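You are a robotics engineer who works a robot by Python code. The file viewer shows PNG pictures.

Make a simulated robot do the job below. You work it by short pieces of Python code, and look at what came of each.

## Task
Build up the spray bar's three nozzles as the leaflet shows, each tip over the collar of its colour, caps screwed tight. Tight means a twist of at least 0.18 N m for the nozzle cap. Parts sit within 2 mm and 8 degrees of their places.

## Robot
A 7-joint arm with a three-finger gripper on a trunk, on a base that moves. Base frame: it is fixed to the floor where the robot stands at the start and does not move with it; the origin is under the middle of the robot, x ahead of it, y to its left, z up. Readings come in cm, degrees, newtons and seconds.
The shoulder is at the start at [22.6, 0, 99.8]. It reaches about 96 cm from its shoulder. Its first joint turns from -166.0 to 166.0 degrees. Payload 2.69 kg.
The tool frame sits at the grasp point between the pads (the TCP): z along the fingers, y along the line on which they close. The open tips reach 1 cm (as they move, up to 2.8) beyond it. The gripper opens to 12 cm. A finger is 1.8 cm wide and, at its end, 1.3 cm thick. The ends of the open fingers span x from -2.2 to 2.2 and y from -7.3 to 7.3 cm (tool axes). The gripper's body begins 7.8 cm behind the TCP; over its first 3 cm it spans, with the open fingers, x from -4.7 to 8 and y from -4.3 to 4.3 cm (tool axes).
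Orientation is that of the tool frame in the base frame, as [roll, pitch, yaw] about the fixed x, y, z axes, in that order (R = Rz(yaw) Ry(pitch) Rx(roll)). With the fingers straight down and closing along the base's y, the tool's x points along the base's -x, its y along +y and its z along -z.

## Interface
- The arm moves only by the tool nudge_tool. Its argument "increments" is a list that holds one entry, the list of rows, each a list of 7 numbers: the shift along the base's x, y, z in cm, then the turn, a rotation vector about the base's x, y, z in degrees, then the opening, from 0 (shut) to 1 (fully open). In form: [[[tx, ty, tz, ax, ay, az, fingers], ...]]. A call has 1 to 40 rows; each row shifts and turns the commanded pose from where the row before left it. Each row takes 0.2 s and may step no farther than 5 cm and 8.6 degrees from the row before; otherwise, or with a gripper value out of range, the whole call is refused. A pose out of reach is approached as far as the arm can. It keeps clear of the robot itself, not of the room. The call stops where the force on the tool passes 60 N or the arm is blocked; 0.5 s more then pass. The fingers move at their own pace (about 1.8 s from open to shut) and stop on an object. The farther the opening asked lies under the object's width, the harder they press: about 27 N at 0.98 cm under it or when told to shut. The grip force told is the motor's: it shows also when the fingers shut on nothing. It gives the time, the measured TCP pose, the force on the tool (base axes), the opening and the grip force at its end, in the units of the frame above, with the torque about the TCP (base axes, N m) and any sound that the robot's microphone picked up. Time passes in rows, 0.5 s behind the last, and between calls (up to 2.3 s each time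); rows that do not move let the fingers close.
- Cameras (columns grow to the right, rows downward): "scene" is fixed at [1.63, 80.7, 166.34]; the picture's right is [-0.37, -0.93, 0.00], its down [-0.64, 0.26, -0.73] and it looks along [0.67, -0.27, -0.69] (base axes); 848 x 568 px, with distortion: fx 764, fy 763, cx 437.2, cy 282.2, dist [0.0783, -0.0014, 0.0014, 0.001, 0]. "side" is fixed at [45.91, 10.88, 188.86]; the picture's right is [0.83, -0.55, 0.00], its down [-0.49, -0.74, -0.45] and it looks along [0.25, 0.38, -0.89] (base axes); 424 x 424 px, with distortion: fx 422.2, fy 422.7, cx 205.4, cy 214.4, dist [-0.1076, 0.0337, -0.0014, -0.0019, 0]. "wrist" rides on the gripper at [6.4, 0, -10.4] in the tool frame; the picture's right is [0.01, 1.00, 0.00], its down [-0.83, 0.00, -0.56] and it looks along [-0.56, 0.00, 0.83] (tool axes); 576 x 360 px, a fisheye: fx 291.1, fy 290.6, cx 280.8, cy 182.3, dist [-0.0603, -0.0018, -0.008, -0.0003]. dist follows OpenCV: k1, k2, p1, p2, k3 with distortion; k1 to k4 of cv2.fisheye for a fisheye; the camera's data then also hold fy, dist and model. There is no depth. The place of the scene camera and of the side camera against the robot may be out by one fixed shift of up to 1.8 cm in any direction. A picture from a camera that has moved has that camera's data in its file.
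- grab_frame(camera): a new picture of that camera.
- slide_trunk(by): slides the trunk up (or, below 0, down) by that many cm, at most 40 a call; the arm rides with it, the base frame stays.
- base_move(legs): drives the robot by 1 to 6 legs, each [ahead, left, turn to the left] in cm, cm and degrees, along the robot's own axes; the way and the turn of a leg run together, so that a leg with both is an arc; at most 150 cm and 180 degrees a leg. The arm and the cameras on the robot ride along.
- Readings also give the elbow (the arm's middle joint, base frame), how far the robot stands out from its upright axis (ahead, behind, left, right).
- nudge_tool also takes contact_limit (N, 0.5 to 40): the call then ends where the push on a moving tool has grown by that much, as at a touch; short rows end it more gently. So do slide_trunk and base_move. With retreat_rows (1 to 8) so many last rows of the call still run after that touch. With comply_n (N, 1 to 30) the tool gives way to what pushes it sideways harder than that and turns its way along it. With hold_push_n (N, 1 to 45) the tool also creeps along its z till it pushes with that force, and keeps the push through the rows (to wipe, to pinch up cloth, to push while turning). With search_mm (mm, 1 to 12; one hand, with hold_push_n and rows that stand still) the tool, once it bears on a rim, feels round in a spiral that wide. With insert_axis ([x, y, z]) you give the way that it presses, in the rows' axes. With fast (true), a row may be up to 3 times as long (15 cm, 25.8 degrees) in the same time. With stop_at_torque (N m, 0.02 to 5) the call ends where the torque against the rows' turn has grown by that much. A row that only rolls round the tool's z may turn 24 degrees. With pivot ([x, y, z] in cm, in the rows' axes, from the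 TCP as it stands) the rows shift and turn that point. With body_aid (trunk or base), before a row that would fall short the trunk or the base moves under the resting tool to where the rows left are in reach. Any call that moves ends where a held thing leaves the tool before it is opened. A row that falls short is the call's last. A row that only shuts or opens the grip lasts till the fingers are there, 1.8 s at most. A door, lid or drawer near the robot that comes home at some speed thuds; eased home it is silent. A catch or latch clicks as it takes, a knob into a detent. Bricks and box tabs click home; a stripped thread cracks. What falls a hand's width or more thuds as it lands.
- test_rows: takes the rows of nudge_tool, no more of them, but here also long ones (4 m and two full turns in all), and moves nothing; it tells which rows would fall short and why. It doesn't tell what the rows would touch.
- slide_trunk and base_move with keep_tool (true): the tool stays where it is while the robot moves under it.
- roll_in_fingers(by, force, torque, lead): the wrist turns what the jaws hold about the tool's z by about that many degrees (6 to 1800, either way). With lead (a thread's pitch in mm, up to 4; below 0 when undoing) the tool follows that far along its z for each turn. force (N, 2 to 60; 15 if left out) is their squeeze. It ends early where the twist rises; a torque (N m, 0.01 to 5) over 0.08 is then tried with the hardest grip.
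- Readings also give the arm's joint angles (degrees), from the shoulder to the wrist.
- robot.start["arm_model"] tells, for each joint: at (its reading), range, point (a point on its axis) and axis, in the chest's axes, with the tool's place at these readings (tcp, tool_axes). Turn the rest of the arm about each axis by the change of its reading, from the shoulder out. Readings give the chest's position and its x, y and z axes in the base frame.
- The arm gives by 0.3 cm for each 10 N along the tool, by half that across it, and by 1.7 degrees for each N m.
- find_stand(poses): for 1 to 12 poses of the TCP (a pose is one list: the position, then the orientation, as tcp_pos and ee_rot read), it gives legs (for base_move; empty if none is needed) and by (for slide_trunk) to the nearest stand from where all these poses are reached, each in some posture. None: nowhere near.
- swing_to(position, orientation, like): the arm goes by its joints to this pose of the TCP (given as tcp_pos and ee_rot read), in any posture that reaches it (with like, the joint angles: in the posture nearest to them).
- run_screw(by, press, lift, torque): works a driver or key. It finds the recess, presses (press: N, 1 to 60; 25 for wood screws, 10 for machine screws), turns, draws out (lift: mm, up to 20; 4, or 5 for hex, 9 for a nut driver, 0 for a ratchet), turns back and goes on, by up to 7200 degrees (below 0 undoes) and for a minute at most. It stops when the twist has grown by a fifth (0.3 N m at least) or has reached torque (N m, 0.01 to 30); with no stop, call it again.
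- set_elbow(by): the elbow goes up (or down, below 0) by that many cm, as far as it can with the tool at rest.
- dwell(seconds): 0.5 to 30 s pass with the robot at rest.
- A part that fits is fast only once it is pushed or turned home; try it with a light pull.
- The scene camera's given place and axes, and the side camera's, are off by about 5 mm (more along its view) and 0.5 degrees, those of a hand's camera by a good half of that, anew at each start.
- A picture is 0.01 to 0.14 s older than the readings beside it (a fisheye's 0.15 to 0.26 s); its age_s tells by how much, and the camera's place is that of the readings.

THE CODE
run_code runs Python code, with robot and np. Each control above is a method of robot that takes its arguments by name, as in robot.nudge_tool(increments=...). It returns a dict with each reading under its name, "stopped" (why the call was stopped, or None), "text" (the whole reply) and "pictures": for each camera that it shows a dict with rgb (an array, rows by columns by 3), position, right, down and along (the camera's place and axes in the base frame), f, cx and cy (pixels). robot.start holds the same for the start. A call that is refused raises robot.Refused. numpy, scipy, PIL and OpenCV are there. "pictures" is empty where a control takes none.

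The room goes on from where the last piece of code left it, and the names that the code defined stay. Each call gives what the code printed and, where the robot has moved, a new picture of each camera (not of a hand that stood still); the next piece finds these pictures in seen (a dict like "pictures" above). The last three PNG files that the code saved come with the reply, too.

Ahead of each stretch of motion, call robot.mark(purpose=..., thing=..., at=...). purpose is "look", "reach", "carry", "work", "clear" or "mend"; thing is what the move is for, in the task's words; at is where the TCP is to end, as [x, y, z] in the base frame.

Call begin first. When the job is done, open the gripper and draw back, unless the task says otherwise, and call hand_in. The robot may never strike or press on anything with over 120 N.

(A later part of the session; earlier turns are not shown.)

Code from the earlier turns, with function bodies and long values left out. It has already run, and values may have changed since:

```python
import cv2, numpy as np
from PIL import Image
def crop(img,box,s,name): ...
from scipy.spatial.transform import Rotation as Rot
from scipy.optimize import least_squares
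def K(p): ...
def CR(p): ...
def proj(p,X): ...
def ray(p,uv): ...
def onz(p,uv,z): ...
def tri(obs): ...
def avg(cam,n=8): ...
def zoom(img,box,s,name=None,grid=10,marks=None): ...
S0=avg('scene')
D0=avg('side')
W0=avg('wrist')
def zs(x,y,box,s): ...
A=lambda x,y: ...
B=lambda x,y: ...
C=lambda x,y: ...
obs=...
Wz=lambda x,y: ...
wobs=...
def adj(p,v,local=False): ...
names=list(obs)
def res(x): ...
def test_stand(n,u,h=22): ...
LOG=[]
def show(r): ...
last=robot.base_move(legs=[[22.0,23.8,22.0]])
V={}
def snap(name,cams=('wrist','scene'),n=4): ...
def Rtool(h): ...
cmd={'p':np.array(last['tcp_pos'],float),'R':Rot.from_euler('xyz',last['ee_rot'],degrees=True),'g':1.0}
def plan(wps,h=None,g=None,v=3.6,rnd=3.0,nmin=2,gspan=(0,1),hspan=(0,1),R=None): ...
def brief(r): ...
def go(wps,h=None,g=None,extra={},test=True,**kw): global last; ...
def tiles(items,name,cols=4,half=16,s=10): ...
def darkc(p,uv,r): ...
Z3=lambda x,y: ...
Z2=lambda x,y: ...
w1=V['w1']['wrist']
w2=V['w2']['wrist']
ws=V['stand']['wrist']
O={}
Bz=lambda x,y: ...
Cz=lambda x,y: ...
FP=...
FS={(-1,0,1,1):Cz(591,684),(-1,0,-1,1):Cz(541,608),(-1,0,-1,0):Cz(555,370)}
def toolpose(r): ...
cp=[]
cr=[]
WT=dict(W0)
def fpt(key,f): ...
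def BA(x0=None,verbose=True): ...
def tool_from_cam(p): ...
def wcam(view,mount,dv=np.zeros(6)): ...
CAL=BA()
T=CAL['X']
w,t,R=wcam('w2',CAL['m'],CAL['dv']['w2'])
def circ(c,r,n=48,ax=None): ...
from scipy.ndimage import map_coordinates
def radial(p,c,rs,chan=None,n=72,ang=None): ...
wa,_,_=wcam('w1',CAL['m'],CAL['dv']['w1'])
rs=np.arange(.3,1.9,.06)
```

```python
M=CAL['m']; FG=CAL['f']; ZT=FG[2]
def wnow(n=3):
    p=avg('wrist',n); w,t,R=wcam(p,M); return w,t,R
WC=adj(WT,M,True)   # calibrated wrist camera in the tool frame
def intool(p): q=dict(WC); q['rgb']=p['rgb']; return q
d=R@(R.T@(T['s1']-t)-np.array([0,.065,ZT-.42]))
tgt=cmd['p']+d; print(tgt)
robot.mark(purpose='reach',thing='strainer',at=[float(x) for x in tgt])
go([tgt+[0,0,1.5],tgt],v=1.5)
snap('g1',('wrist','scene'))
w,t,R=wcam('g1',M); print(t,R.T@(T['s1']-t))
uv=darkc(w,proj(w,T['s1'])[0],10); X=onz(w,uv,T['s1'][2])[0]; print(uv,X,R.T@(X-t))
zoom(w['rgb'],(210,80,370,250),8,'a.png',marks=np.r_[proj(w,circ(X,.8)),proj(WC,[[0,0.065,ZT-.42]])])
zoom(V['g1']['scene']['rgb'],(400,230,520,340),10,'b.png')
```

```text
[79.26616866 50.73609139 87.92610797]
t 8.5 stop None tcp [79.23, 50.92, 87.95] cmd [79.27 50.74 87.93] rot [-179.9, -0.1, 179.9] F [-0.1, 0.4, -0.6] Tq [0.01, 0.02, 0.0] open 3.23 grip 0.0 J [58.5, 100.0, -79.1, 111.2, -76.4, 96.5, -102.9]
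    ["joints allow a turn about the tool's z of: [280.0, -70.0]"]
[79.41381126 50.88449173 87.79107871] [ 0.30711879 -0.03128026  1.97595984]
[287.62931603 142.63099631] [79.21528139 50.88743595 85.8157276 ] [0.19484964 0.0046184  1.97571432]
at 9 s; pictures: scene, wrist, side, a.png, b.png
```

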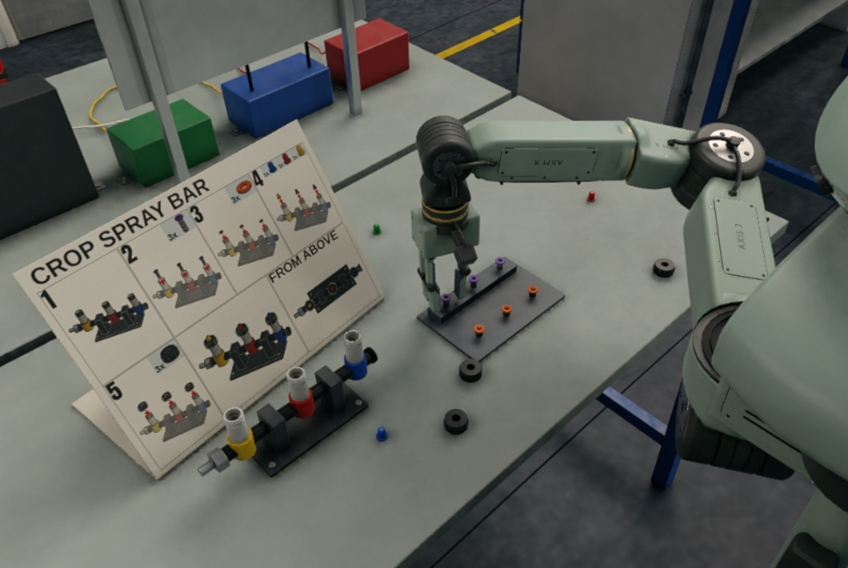

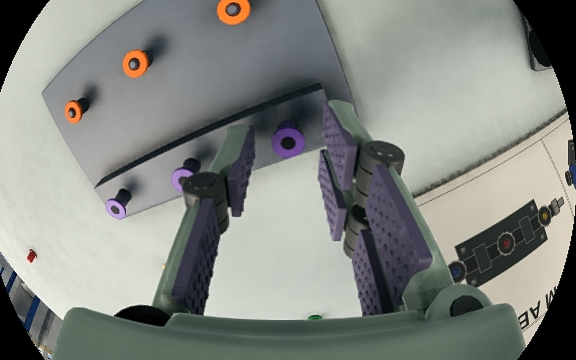

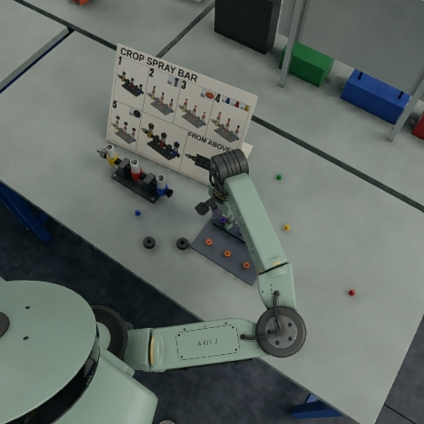

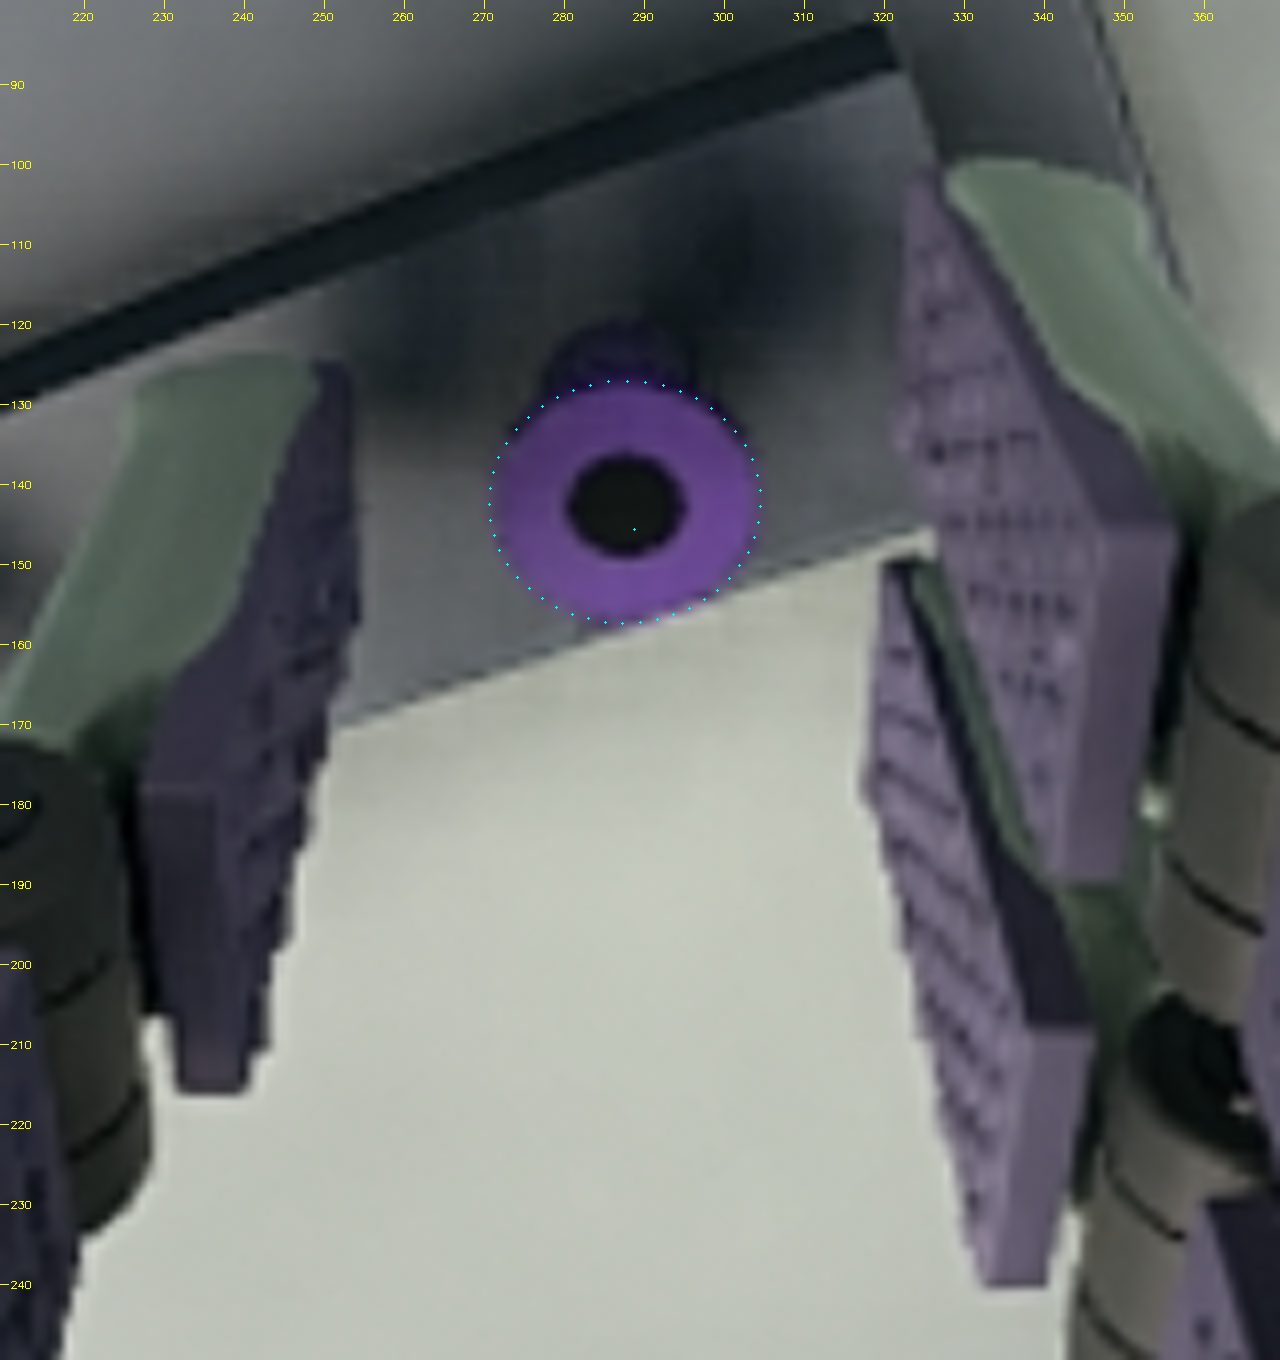

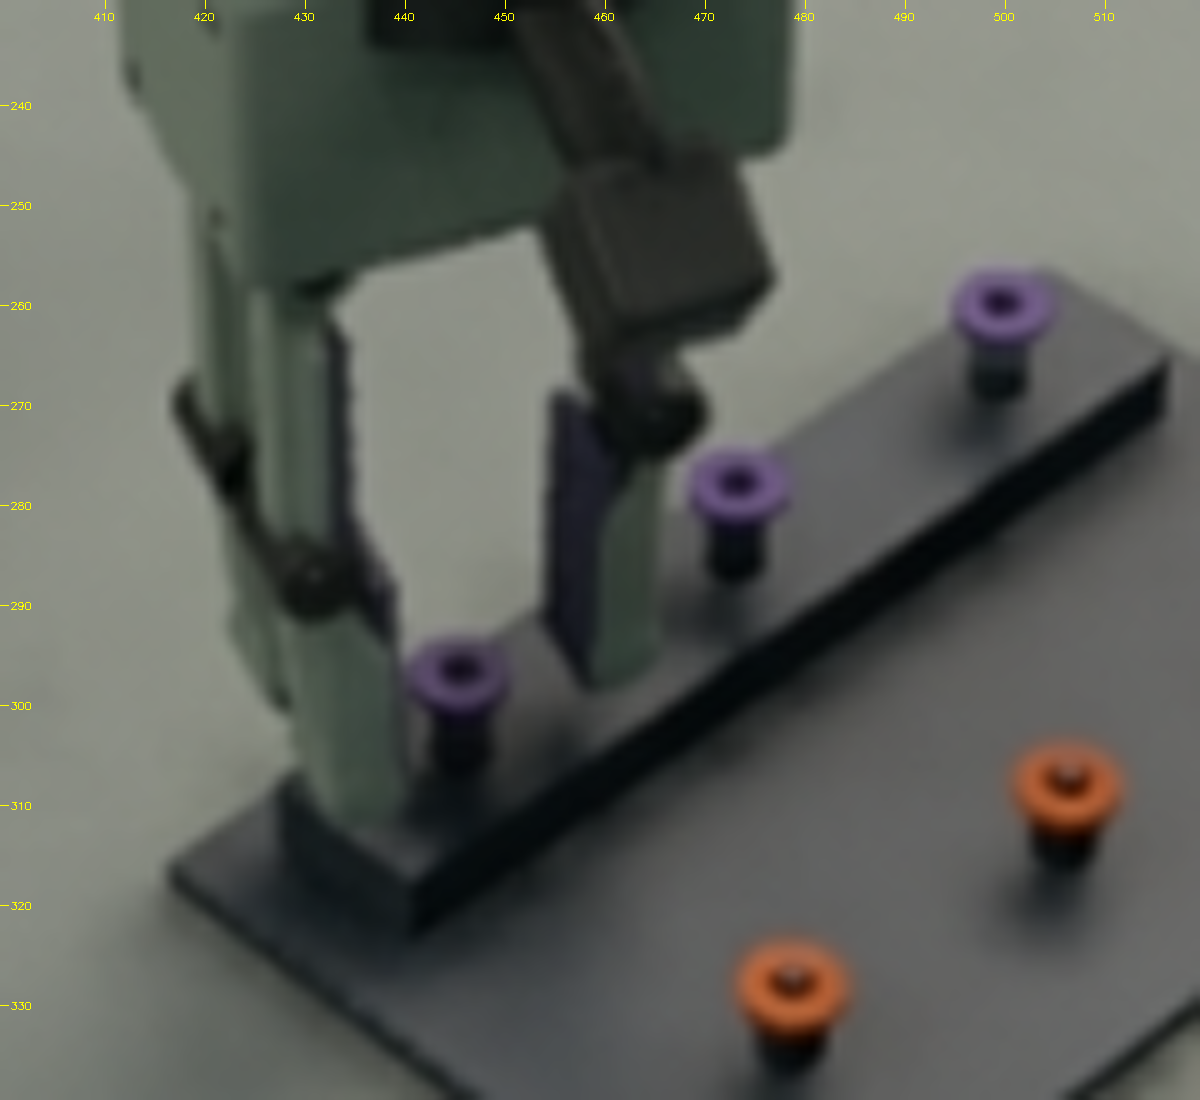

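```python
def ringc(p,X,chan,r0,r1,sign,iters=3,keep=None,n=48):
    """centre (pixels) of a horizontal circular edge near X, with radius between r0 and r1"""
    X=np.array(X,float); rs=np.arange(r0,r1,.015); a=np.linspace(0,2*np.pi,n,endpoint=False)
    for it in range(iters):
        prof=radial(p,X,rs,chan,n); from scipy.ndimage import gaussian_filter1d
        g=sign*gaussian_filter1d(prof,3,axis=0,order=1,mode='nearest')
        gm=g.max(0); wgt=np.clip(g-.6*gm,0,None); re=(wgt*rs[:,None]).sum(0)/(wgt.sum(0)+1e-9)
        ok=gm>.35*np.median(gm)
        if keep is not None: ok&=keep(np.degrees(a))
        f=least_squares(lambda q:(q[0]*np.cos(a)+q[1]*np.sin(a)+q[2]-re)[ok],[0,0,np.median(re)],loss='soft_l1',f_scale=.02)
        X[:2]+=f.x[:2]
    return proj(p,X)[0],X,f.x[2],np.abs(f.fun).mean()
OR=[1,0,-1]; PU=[.4,0,.6]
def feats(w,keys):
    o={}
    for k in keys:
        if k[0]=='g': uv,X,r,e=ringc(w,T[k],OR,.1,.6,1,iters=4)
        elif k[0]=='s': uv,X,r,e=ringc(w,T[k],PU,.1,.6,1,iters=4)
        elif k[0]=='c': uv,X,r,e=ringc(w,T[k],None,.3,.9,1,iters=4)
        elif k[0]=='n': uv,X,r,e=ringc(w,T[k],None,.65,1.02,1,iters=4)
        print(k,uv.round(2),(X-T[k]).round(2),round(r,3),round(e,3)); o[k]=uv
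    return o
O['g1']=feats(w,['s1','s3','g1','g2','g3']); O['g1']['tR']=(31.7,255.8); O['g1']['tray2']=(42.0,93.3)
O['w2'].update(feats(wcam('w2',M,CAL['dv']['w2'])[0],['s1','s3','g1','g2','g3']))
tiles([(k,w,uv) for k,uv in O['g1'].items()],'a.png',cols=4,half=15,s=10)
CAL=BA(); T=CAL['X']; M=CAL['m']; FG=CAL['f']; ZT=FG[2]; WC=adj(WT,M,True)
w,t,R=wcam('g1',CAL['m'],CAL['dv']['g1']); print('tool',t,'s1 in tool',R.T@(T['s1']-t),ZT)
```

```text
s1 [287.73 142.84] [0.12 0.04 0.  ] 0.342 0.003
s3 [114.67 209.44] [0.1  0.18 0.  ] 0.346 0.01
g1 [232.75   8.93] [0.21 0.05 0.  ] 0.347 0.006
g2 [133.77  63.56] [0.19 0.12 0.  ] 0.348 0.005
g3 [ 71.76 112.28] [0.21 0.2  0.  ] 0.339 0.009
s1 [279.52 133.12] [ 0.   -0.01  0.  ] 0.346 0.005
s3 [131.76 191.24] [-0.01 -0.01  0.  ] 0.345 0.009
g1 [235.78  24.79] [-0. -0.  0.] 0.342 0.004
g2 [153.13  67.41] [-0.01 -0.01  0.  ] 0.343 0.004
g3 [ 95.08 107.06] [ 0.01 -0.01  0.  ] 0.329 0.008
scene 0.13 side 0.14
w1 [-0.    0.06 -0.1  -0.    0.05 -0.  ] {'c1': (-0.1, 0.1), 'c2': (0.2, 0.0), 'c3': (-0.3, 0.0), 'g1': (0.0, 0.1), 'g2': (-0.1, 0.0), 'g3': (-0.1, 0.2), 's2': (0.3, -0.2), 's3': (0.0, -0.4), 'tB': (0.4, 0.8), 'tY': (-0.0, -0.5), 'tR': (-0.3, 0.3), 'tG': (0.2, -0.2), 'tray2': (0.1, -0.2), 'plate1': (-0.4, -1.0), 'leafBR': (0.3, 0.2), 'nR': (0.0, -0.1), 'nY': (-0.0, 0.1)}
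w2 [ 0.05  0.   -0.04  0.01 -0.03  0.17] {'s1': (0.1, -0.1), 's2': (-0.1, 0.0), 's3': (0.1, 0.1), 'g1': (-0.1, -0.0), 'g2': (0.0, 0.0), 'g3': (0.1, 0.1), 'tray2': (0.3, 0.6), 'tR': (0.2, 0.5), 'tG': (0.4, -0.0)}
FS [[-0.8, -0.4], [-0.3, -0.1], [-0.4, 0.1]]
stand [ 0.    0.04  0.03  0.   -0.03  0.04] {'nB': (-0.0, 0.1), 'nR': (-0.0, 0.1), 'nY': (0.2, -0.0), 'tB': (-0.7, 0.3), 'plate2': (0.2, -0.2), 'plate1': (-0.3, 0.2)}
start [ 0.03 -0.08  0.01 -0.02 -0.03 -0.1 ] {'s1': (-0.0, 0.5), 's2': (-0.0, 0.3), 's3': (-0.0, 0.0), 'g1': (-0.1, -0.3), 'g2': (0.0, -0.3), 'g3': (-0.2, -0.3), 'c1': (0.1, -0.0), 'c2': (-0.1, 0.1), 'c3': (0.2, 0.1), 'tray1': (-0.1, -0.6), 'tray2': (-0.3, 0.6), 'plate2': (-0.2, 0.9), 'leafBR': (-0.9, -0.4)}
g1 [-0.13 -0.03  0.1  -0.02  0.01 -0.06] {'s1': (0.0, 0.1), 's3': (0.0, -0.0), 'g1': (0.0, -0.1), 'g2': (-0.0, 0.0), 'g3': (-0.1, -0.1), 'tR': (-0.7, -0.1), 'tray2': (-0.5, -0.2)}
FP [[0.2, 0.4], [-0.0, -0.8], [-0.2, -0.4], [0.0, 0.4], [0.5, -0.3], [-0.2, 0.0], [-0.3, -0.2], [0.3, 0.3], [-0.1, 0.4], [-0.3, -0.3], [-0.3, -0.2], [0.4, 0.4]]
cost 45.70225289657777 mount [-0.193  0.242  0.127  0.418  0.099  0.138] [0.019 0.165 0.231 0.111 0.081 0.091] finger [ 1.712  1.291  2.466 -2.114  1.627  1.82 ] [0.023 0.016 0.308 0.291 0.019 0.02 ]
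tool [79.28339025 50.85536932 87.88675928] s1 in tool [0.09082554 0.01427131 2.15171291] 2.4664105629325745
at 9 s; pictures: a.png
```

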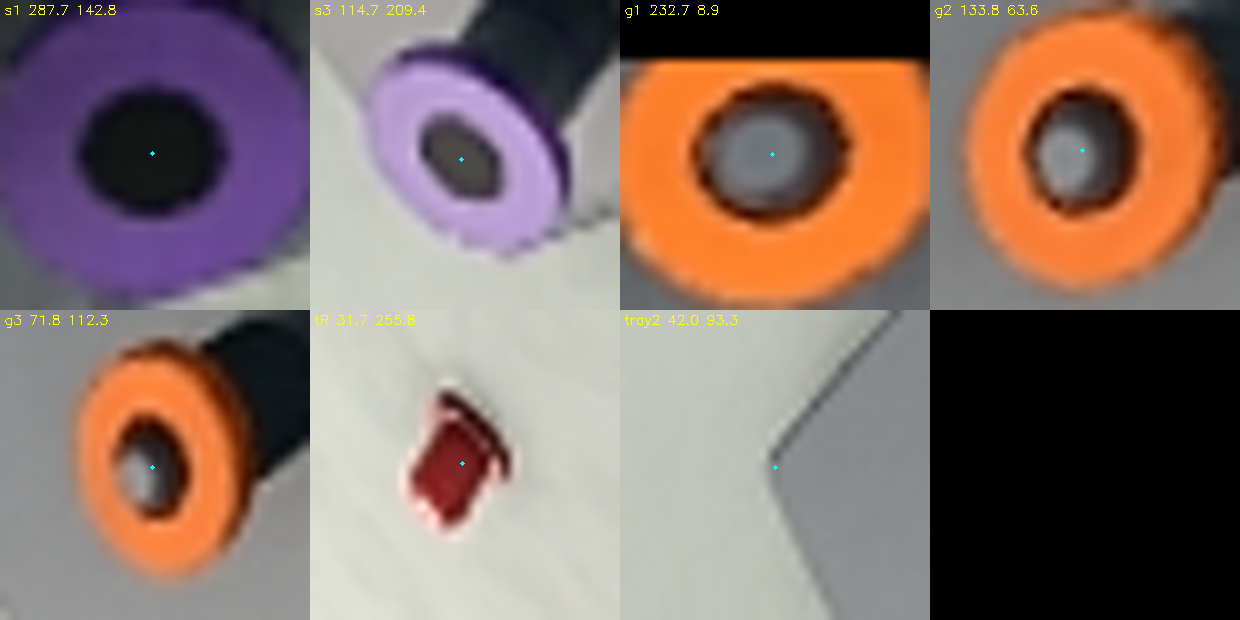

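```python
def rows_run(rows,**kw):
    global last
    rows=[[float(x) for x in r] for r in rows]
    last=robot.nudge_tool(increments=[rows],**kw)
    a=np.array(rows); cmd['p']=cmd['p']+a[:,:3].sum(0); cmd['g']=a[-1,6]
    for r in a: cmd['R']=Rot.from_rotvec(r[3:6],degrees=True)*cmd['R']
    if last['stopped']: cmd['p']=np.array(last['tcp_pos'],float)
    brief(last); LOG.append((cmd['p'].copy(),{k:v for k,v in last.items() if k!='pictures'}))
    return last
rows_run([[-.08,-.05,-.1,0,0,0,.2],[0,0,0,0,0,0,.15],[0,0,0,0,0,0,.11],[0,0,0,0,0,0,.0875]])
snap('h1',('wrist','scene'))
w=intool(V['h1']['wrist'])
uv,X,r,e=ringc(w,[0,.065,2.05],PU,.1,.6,1); print(uv,X,r,e)
zoom(w['rgb'],(210,80,370,250),8,'a.png',marks=proj(w,circ(X,.8)))
zoom(V['h1']['scene']['rgb'],(400,230,520,340),10,'b.png')
```

```text
t 9.6 stop None tcp [79.03, 50.8, 87.71] cmd [79.19 50.69 87.83] rot [-179.9, -0.1, 179.9] F [0.3, 0.5, 0.6] Tq [0.0, 0.02, -0.03] open 1.48 grip 8.9 J [58.7, 99.9, -79.1, 111.6, -76.5, 96.4, -102.8]
    ['mean force: [0.33, 0.01, 0.15]', "joints allow a turn about the tool's z of: [280.0, -70.0]"]
[288.54415014 146.93745761] [-0.07307944  0.0537398   2.05      ] 0.3519001882149543 0.005381175906827664
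at 10 s; pictures: scene, wrist, side, a.png, b.png
```

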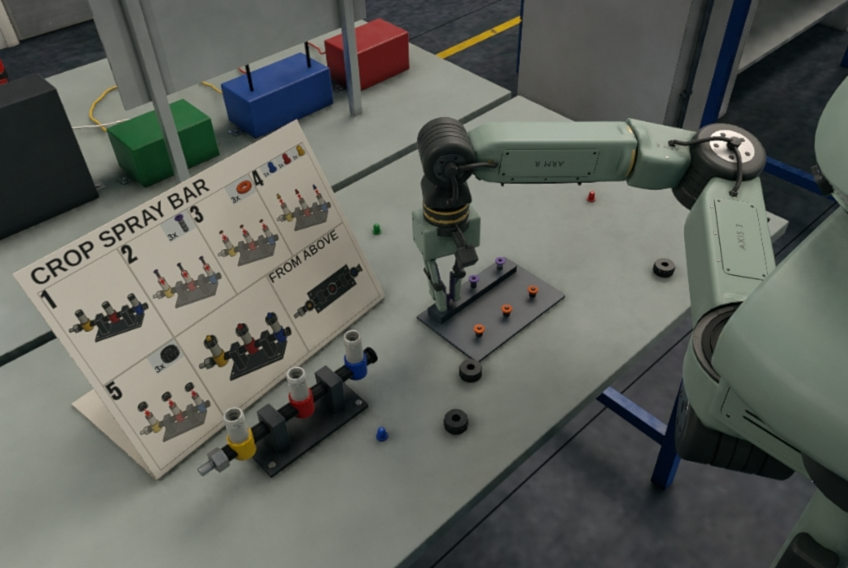

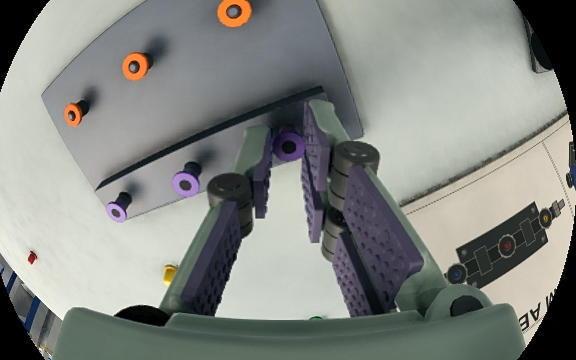

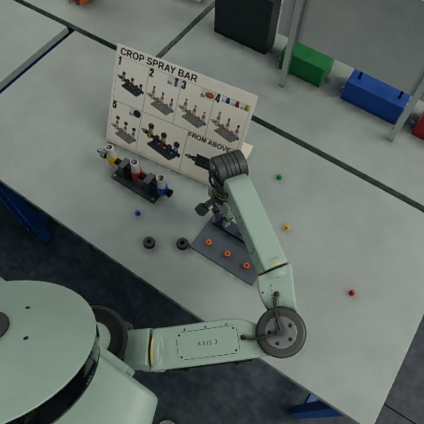

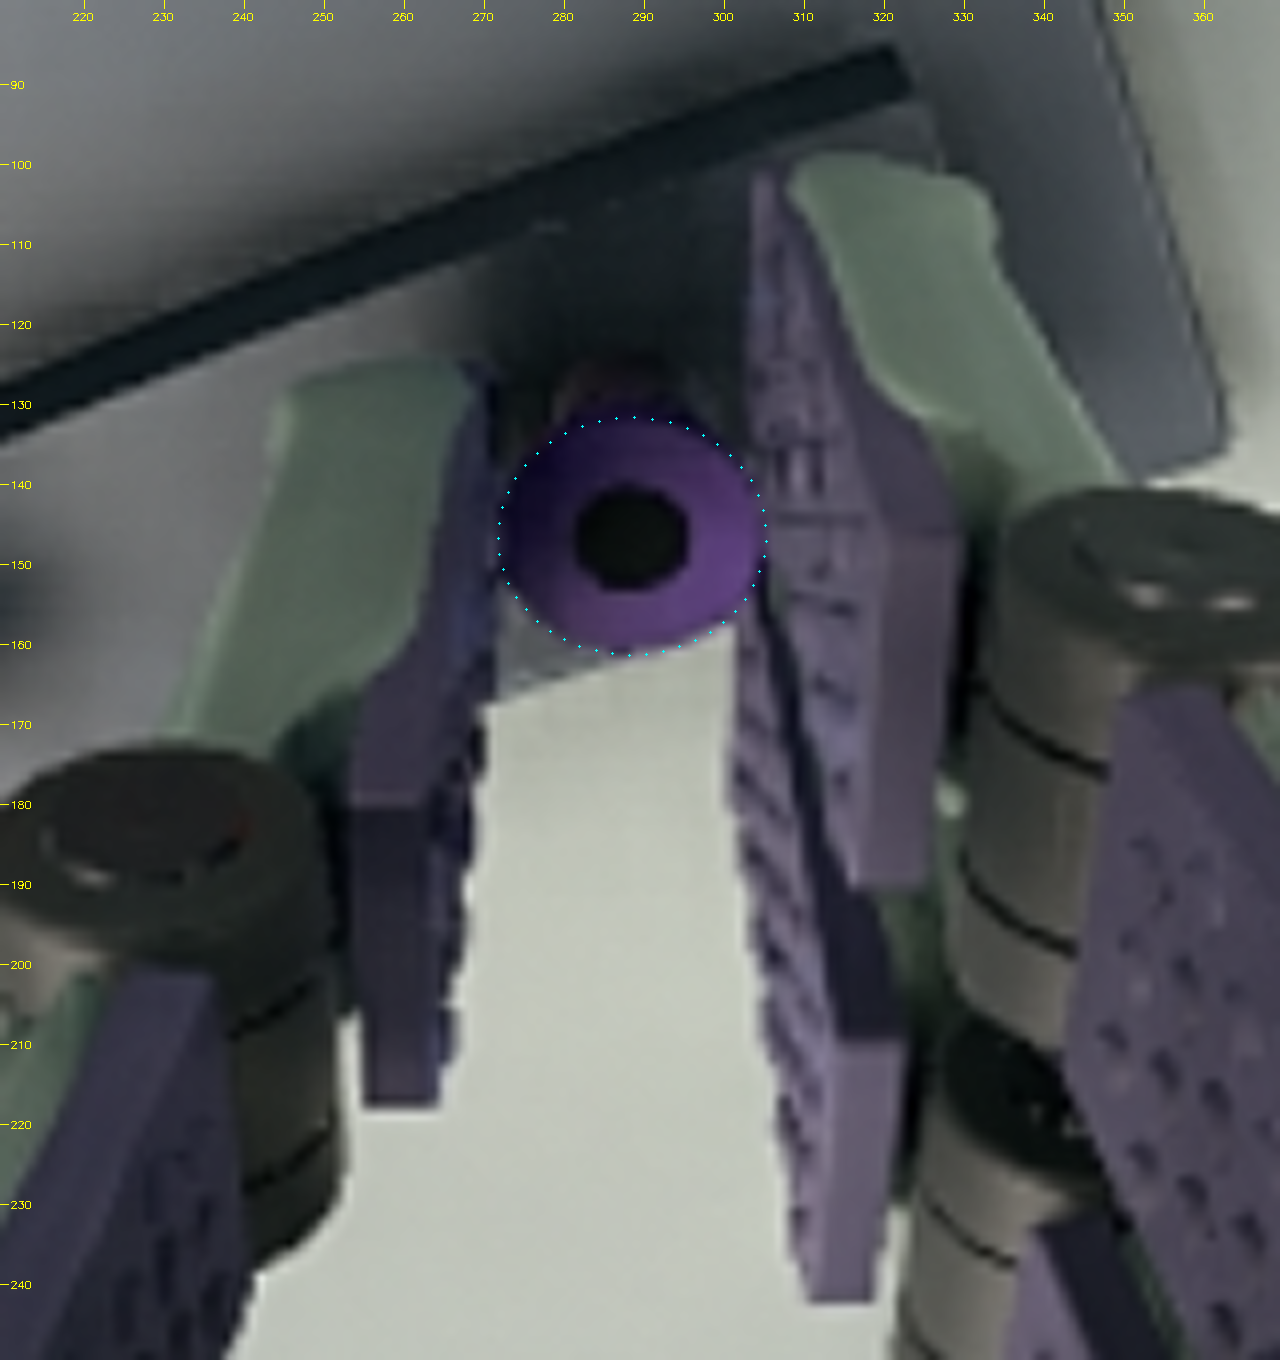

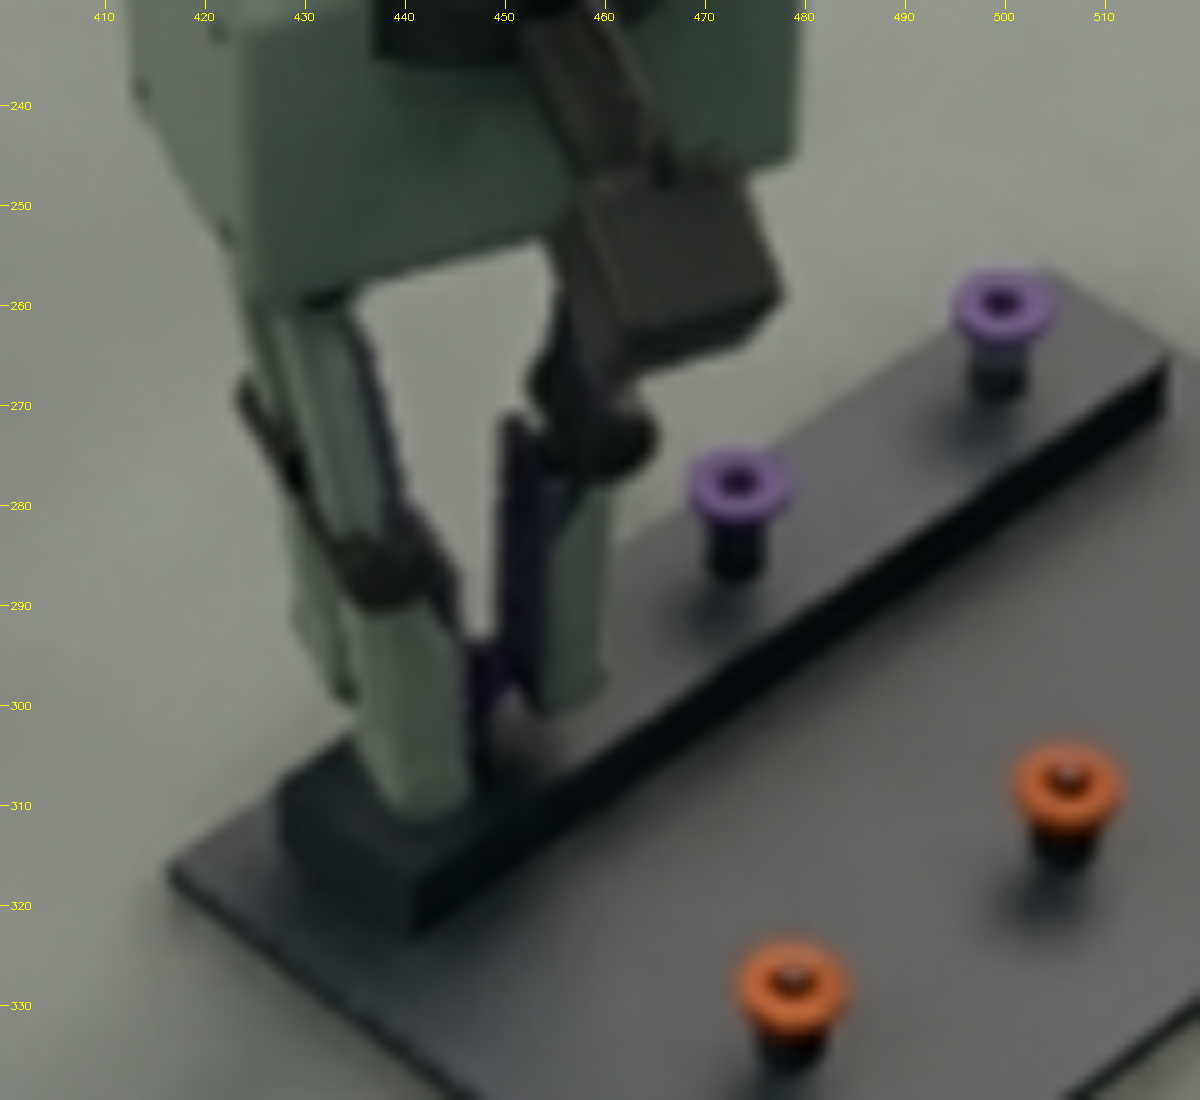

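```python
N=T['nB']; print(N,T['nR'],T['nY'])
robot.mark(purpose='carry',thing='strainer into the blue nozzle',at=[float(N[0]),float(N[1]),95.5])
p0=cmd['p'].copy()
go([p0+[0,0,6.5],[N[0]+2.5,N[1]-5,100.3],[N[0]+.05,N[1]-.15,100.3],[N[0]+.05,N[1]-.15,99.0]],v=3.0)
snap('n1',('wrist','scene'))
w,t,R=wcam('n1',M); print(t)
wt=intool(V['n1']['wrist']); uv,X,r,e=ringc(wt,[0,.065,2.0],PU,.1,.6,1); print(uv,X,r,e)
zoom(w['rgb'],(210,70,370,240),8,'a.png',marks=proj(w,circ(N,.86)))
zoom(V['n1']['scene']['rgb'],(300,260,410,380),10,'b.png')
```

```text
[70.24045254 67.71886025 92.92862592] [66.87402777 76.06019456 92.92753487] [63.50939755 84.40163275 92.92733238]
t 12.3 stop None tcp [70.08, 67.63, 98.79] cmd [70.29 67.57 99.  ] rot [179.8, 0.0, 179.9] F [-0.5, 0.0, 0.8] Tq [-0.02, 0.0, -0.04] open 1.48 grip 8.6 J [33.4, 113.6, -75.1, 100.4, -63.7, 99.1, -85.1]
    ["joints allow a turn about the tool's z of: [260.0, -90.0]"]
[70.14841182 67.76595402 98.77696748]
[288.5844523  146.85990719] [-0.04320457  0.0540784   2.        ] 0.34853054359326996 0.00454652808242489
at 12 s; pictures: scene, wrist, side, a.png, b.png
```

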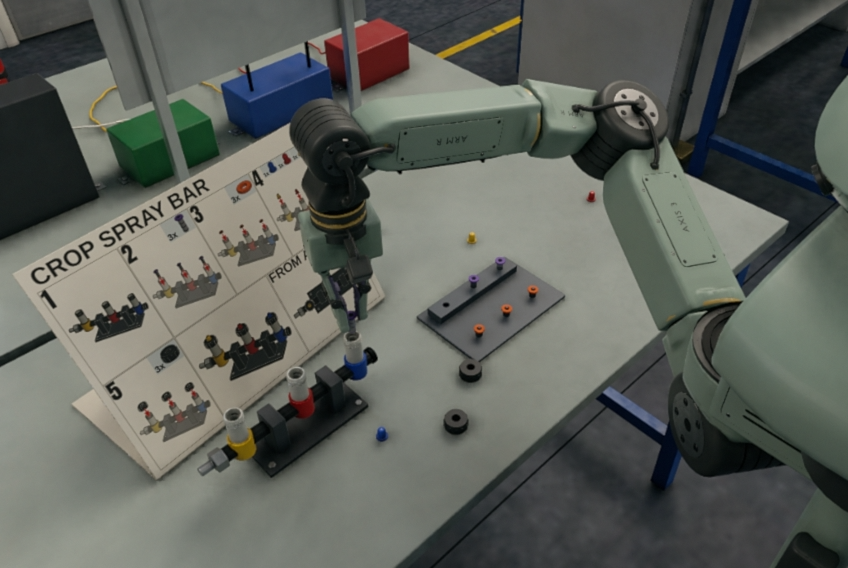

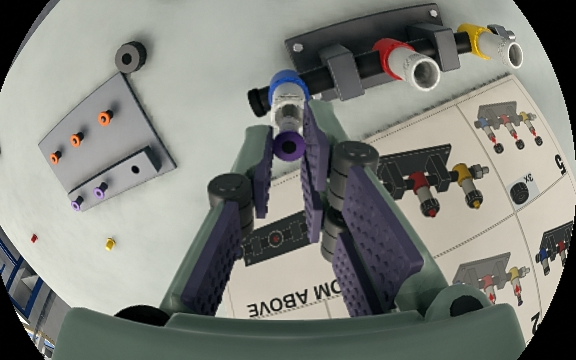

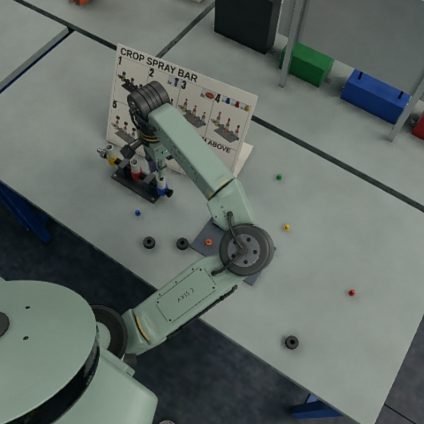

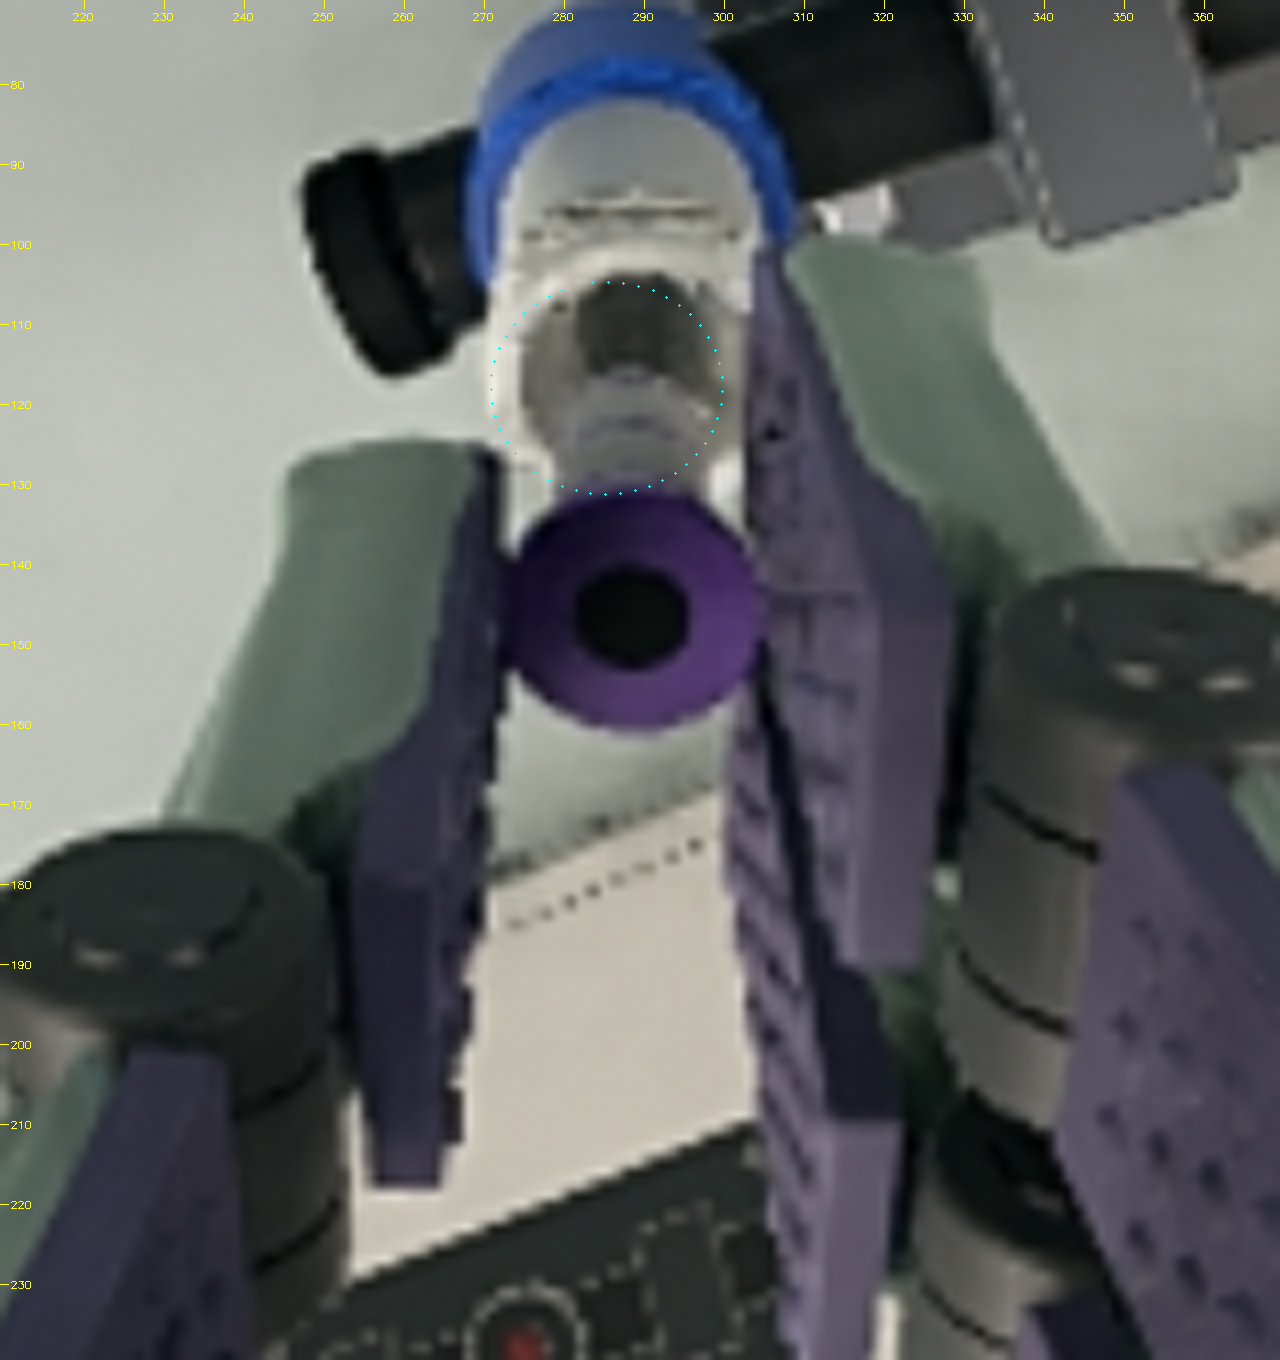

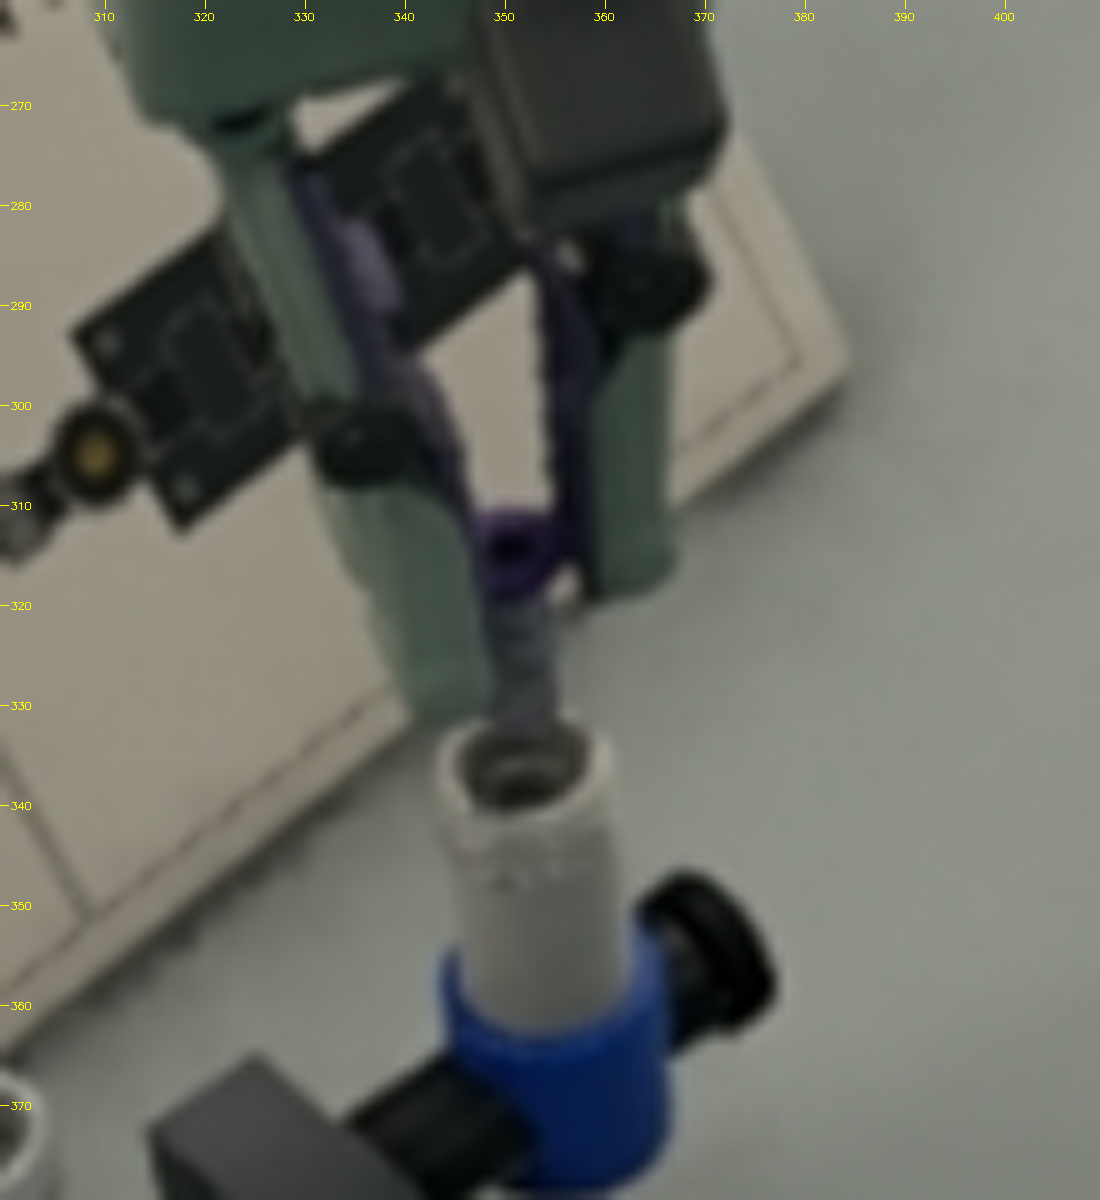

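```python
o=feats(w,['nR','nY','g1','g2','g3','s2','s3','c2'])
uvB,X,r,e=ringc(w,T['nB']+[0,.15,0],None,.6,1.02,1,keep=lambda a:(a>65)&(a<300)); print('nB',uvB,X,r,e); o['nB']=uvB
O['n1']=o
CAL=BA(verbose=True); T=CAL['X']; M=CAL['m']; FG=CAL['f']; ZT=FG[2]; WC=adj(WT,M,True)
w,t,R=wcam('n1',CAL['m'],CAL['dv']['n1']); print('tool',t,'nB in tool',R.T@(T['nB']-t),ZT, Rot.from_matrix(R).as_euler('xyz',degrees=True))
uvs=darkc(V['n1']['scene'],(350.6,314.3),2.6); Xs,e=tri([(CAL['S'],uvs),(w,(288.58,146.86))]); print('held flange',Xs,R.T@(Xs-t),e)
zoom(w['rgb'],(385,35,455,105),16,'a.png',marks=np.r_[proj(w,circ(T['nR'],.85)),proj(w,circ(T['nR'],1.1))])
zoom(w['rgb'],(255,85,325,165),16,'b.png',marks=np.r_[proj(w,circ(T['nB'],.85)),proj(w,circ(T['nB'],1.1))])
```

```text
nR [425.79  74.33] [-0.11  0.28  0.  ] 0.895 0.008
nY [515.24  54.8 ] [-0.13  0.31  0.  ] 0.902 0.01
g1 [103.09 118.62] [-0.04  0.26  0.  ] 0.304 0.005
g2 [ 74.31 140.58] [-0.02  0.25  0.  ] 0.294 0.008
g3 [ 53.13 158.87] [0.01 0.23 0.  ] 0.283 0.021
s2 [ 98.24 193.23] [0.   0.27 0.  ] 0.316 0.016
s3 [ 74.76 205.81] [0.01 0.25 0.  ] 0.33 0.017
c2 [126.22  58.54] [-0.03  0.28  0.  ] 0.601 0.012
nB [287.12102486 115.68133675] [70.07494296 67.82082825 92.92862592] 0.7551785924446824 0.04230720615819033
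scene 0.13 side 0.14
w1 [-0.03  0.1  -0.07  0.02  0.05  0.03] {'c1': (-0.2, 0.2), 'c2': (0.2, 0.0), 'c3': (-0.2, -0.0), 'g1': (0.0, 0.1), 'g2': (-0.1, 0.0), 'g3': (-0.1, 0.2), 's2': (0.3, -0.2), 's3': (-0.0, -0.4), 'tB': (0.3, 0.8), 'tY': (-0.0, -0.4), 'tR': (-0.2, 0.3), 'tG': (0.1, -0.1), 'tray2': (0.2, -0.2), 'plate1': (-0.4, -1.0), 'leafBR': (0.3, 0.3), 'nR': (0.0, -0.3), 'nY': (0.1, 0.1)}
w2 [ 0.05  0.04 -0.03  0.02 -0.03  0.2 ] {'s1': (0.1, -0.1), 's2': (-0.0, 0.1), 's3': (0.1, 0.1), 'g1': (-0.1, -0.0), 'g2': (0.0, -0.0), 'g3': (0.1, 0.1), 'tray2': (0.3, 0.5), 'tR': (0.3, 0.5), 'tG': (0.4, 0.2)}
FS [[-0.9, -0.5], [-0.4, -0.2], [-0.6, 0.1]]
stand [-0.01  0.04  0.05  0.01 -0.03  0.03] {'nB': (-0.2, -0.0), 'nR': (0.0, 0.1), 'nY': (0.3, 0.1), 'tB': (-0.6, 0.2), 'plate2': (0.3, -0.3), 'plate1': (-0.2, 0.2)}
start [ 0.03 -0.07  0.01 -0.01 -0.03 -0.08] {'s1': (-0.0, 0.5), 's2': (0.0, 0.3), 's3': (-0.0, 0.1), 'g1': (-0.1, -0.3), 'g2': (0.0, -0.3), 'g3': (-0.2, -0.3), 'c1': (0.1, -0.1), 'c2': (-0.1, 0.1), 'c3': (0.3, 0.1), 'tray1': (-0.1, -0.5), 'tray2': (-0.3, 0.6), 'plate2': (-0.1, 1.0), 'leafBR': (-0.9, -0.3)}
g1 [-0.12  0.    0.09 -0.01  0.01 -0.04] {'s1': (0.0, 0.1), 's3': (0.0, 0.0), 'g1': (0.0, -0.1), 'g2': (-0.0, 0.0), 'g3': (-0.1, -0.1), 'tR': (-0.6, -0.1), 'tray2': (-0.4, -0.2)}
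n1 [ 0.05 -0.17 -0.02 -0.07  0.03 -0.05] {'nR': (-0.6, -0.4), 'nY': (0.0, 0.1), 'g1': (-0.1, 0.1), 'g2': (0.0, 0.0), 'g3': (0.1, -0.2), 's2': (-0.2, -0.1), 's3': (-0.0, -0.2), 'c2': (-0.3, 0.1), 'nB': (1.1, 0.6)}
FP [[0.2, 0.4], [-0.0, -0.9], [-0.2, -0.5], [-0.0, 0.4], [0.5, -0.3], [-0.1, 0.0], [-0.2, -0.2], [0.3, 0.3], [-0.2, 0.4], [-0.3, -0.3], [-0.4, -0.2], [0.4, 0.4]]
cost 63.16611139160628 mount [-0.188  0.256  0.124  0.413  0.117  0.161] [0.018 0.166 0.232 0.104 0.076 0.089] finger [ 1.71   1.289  2.441 -2.135  1.625  1.818] [0.023 0.016 0.31  0.293 0.019 0.021]
tool [70.19651188 67.5962473  98.75348187] nB in tool [0.06512695 0.10451539 5.74084967] 2.440686516449146 [1.79981396e+02 2.60168272e-03 1.79806501e+02]
held flange [70.12690162 67.60308338 96.94784742] [0.06971495 0.00601467 1.80563333] [array([-0.4, -0.1]), array([-0.9, -0.5])]
at 12 s; pictures: a.png, b.png
```

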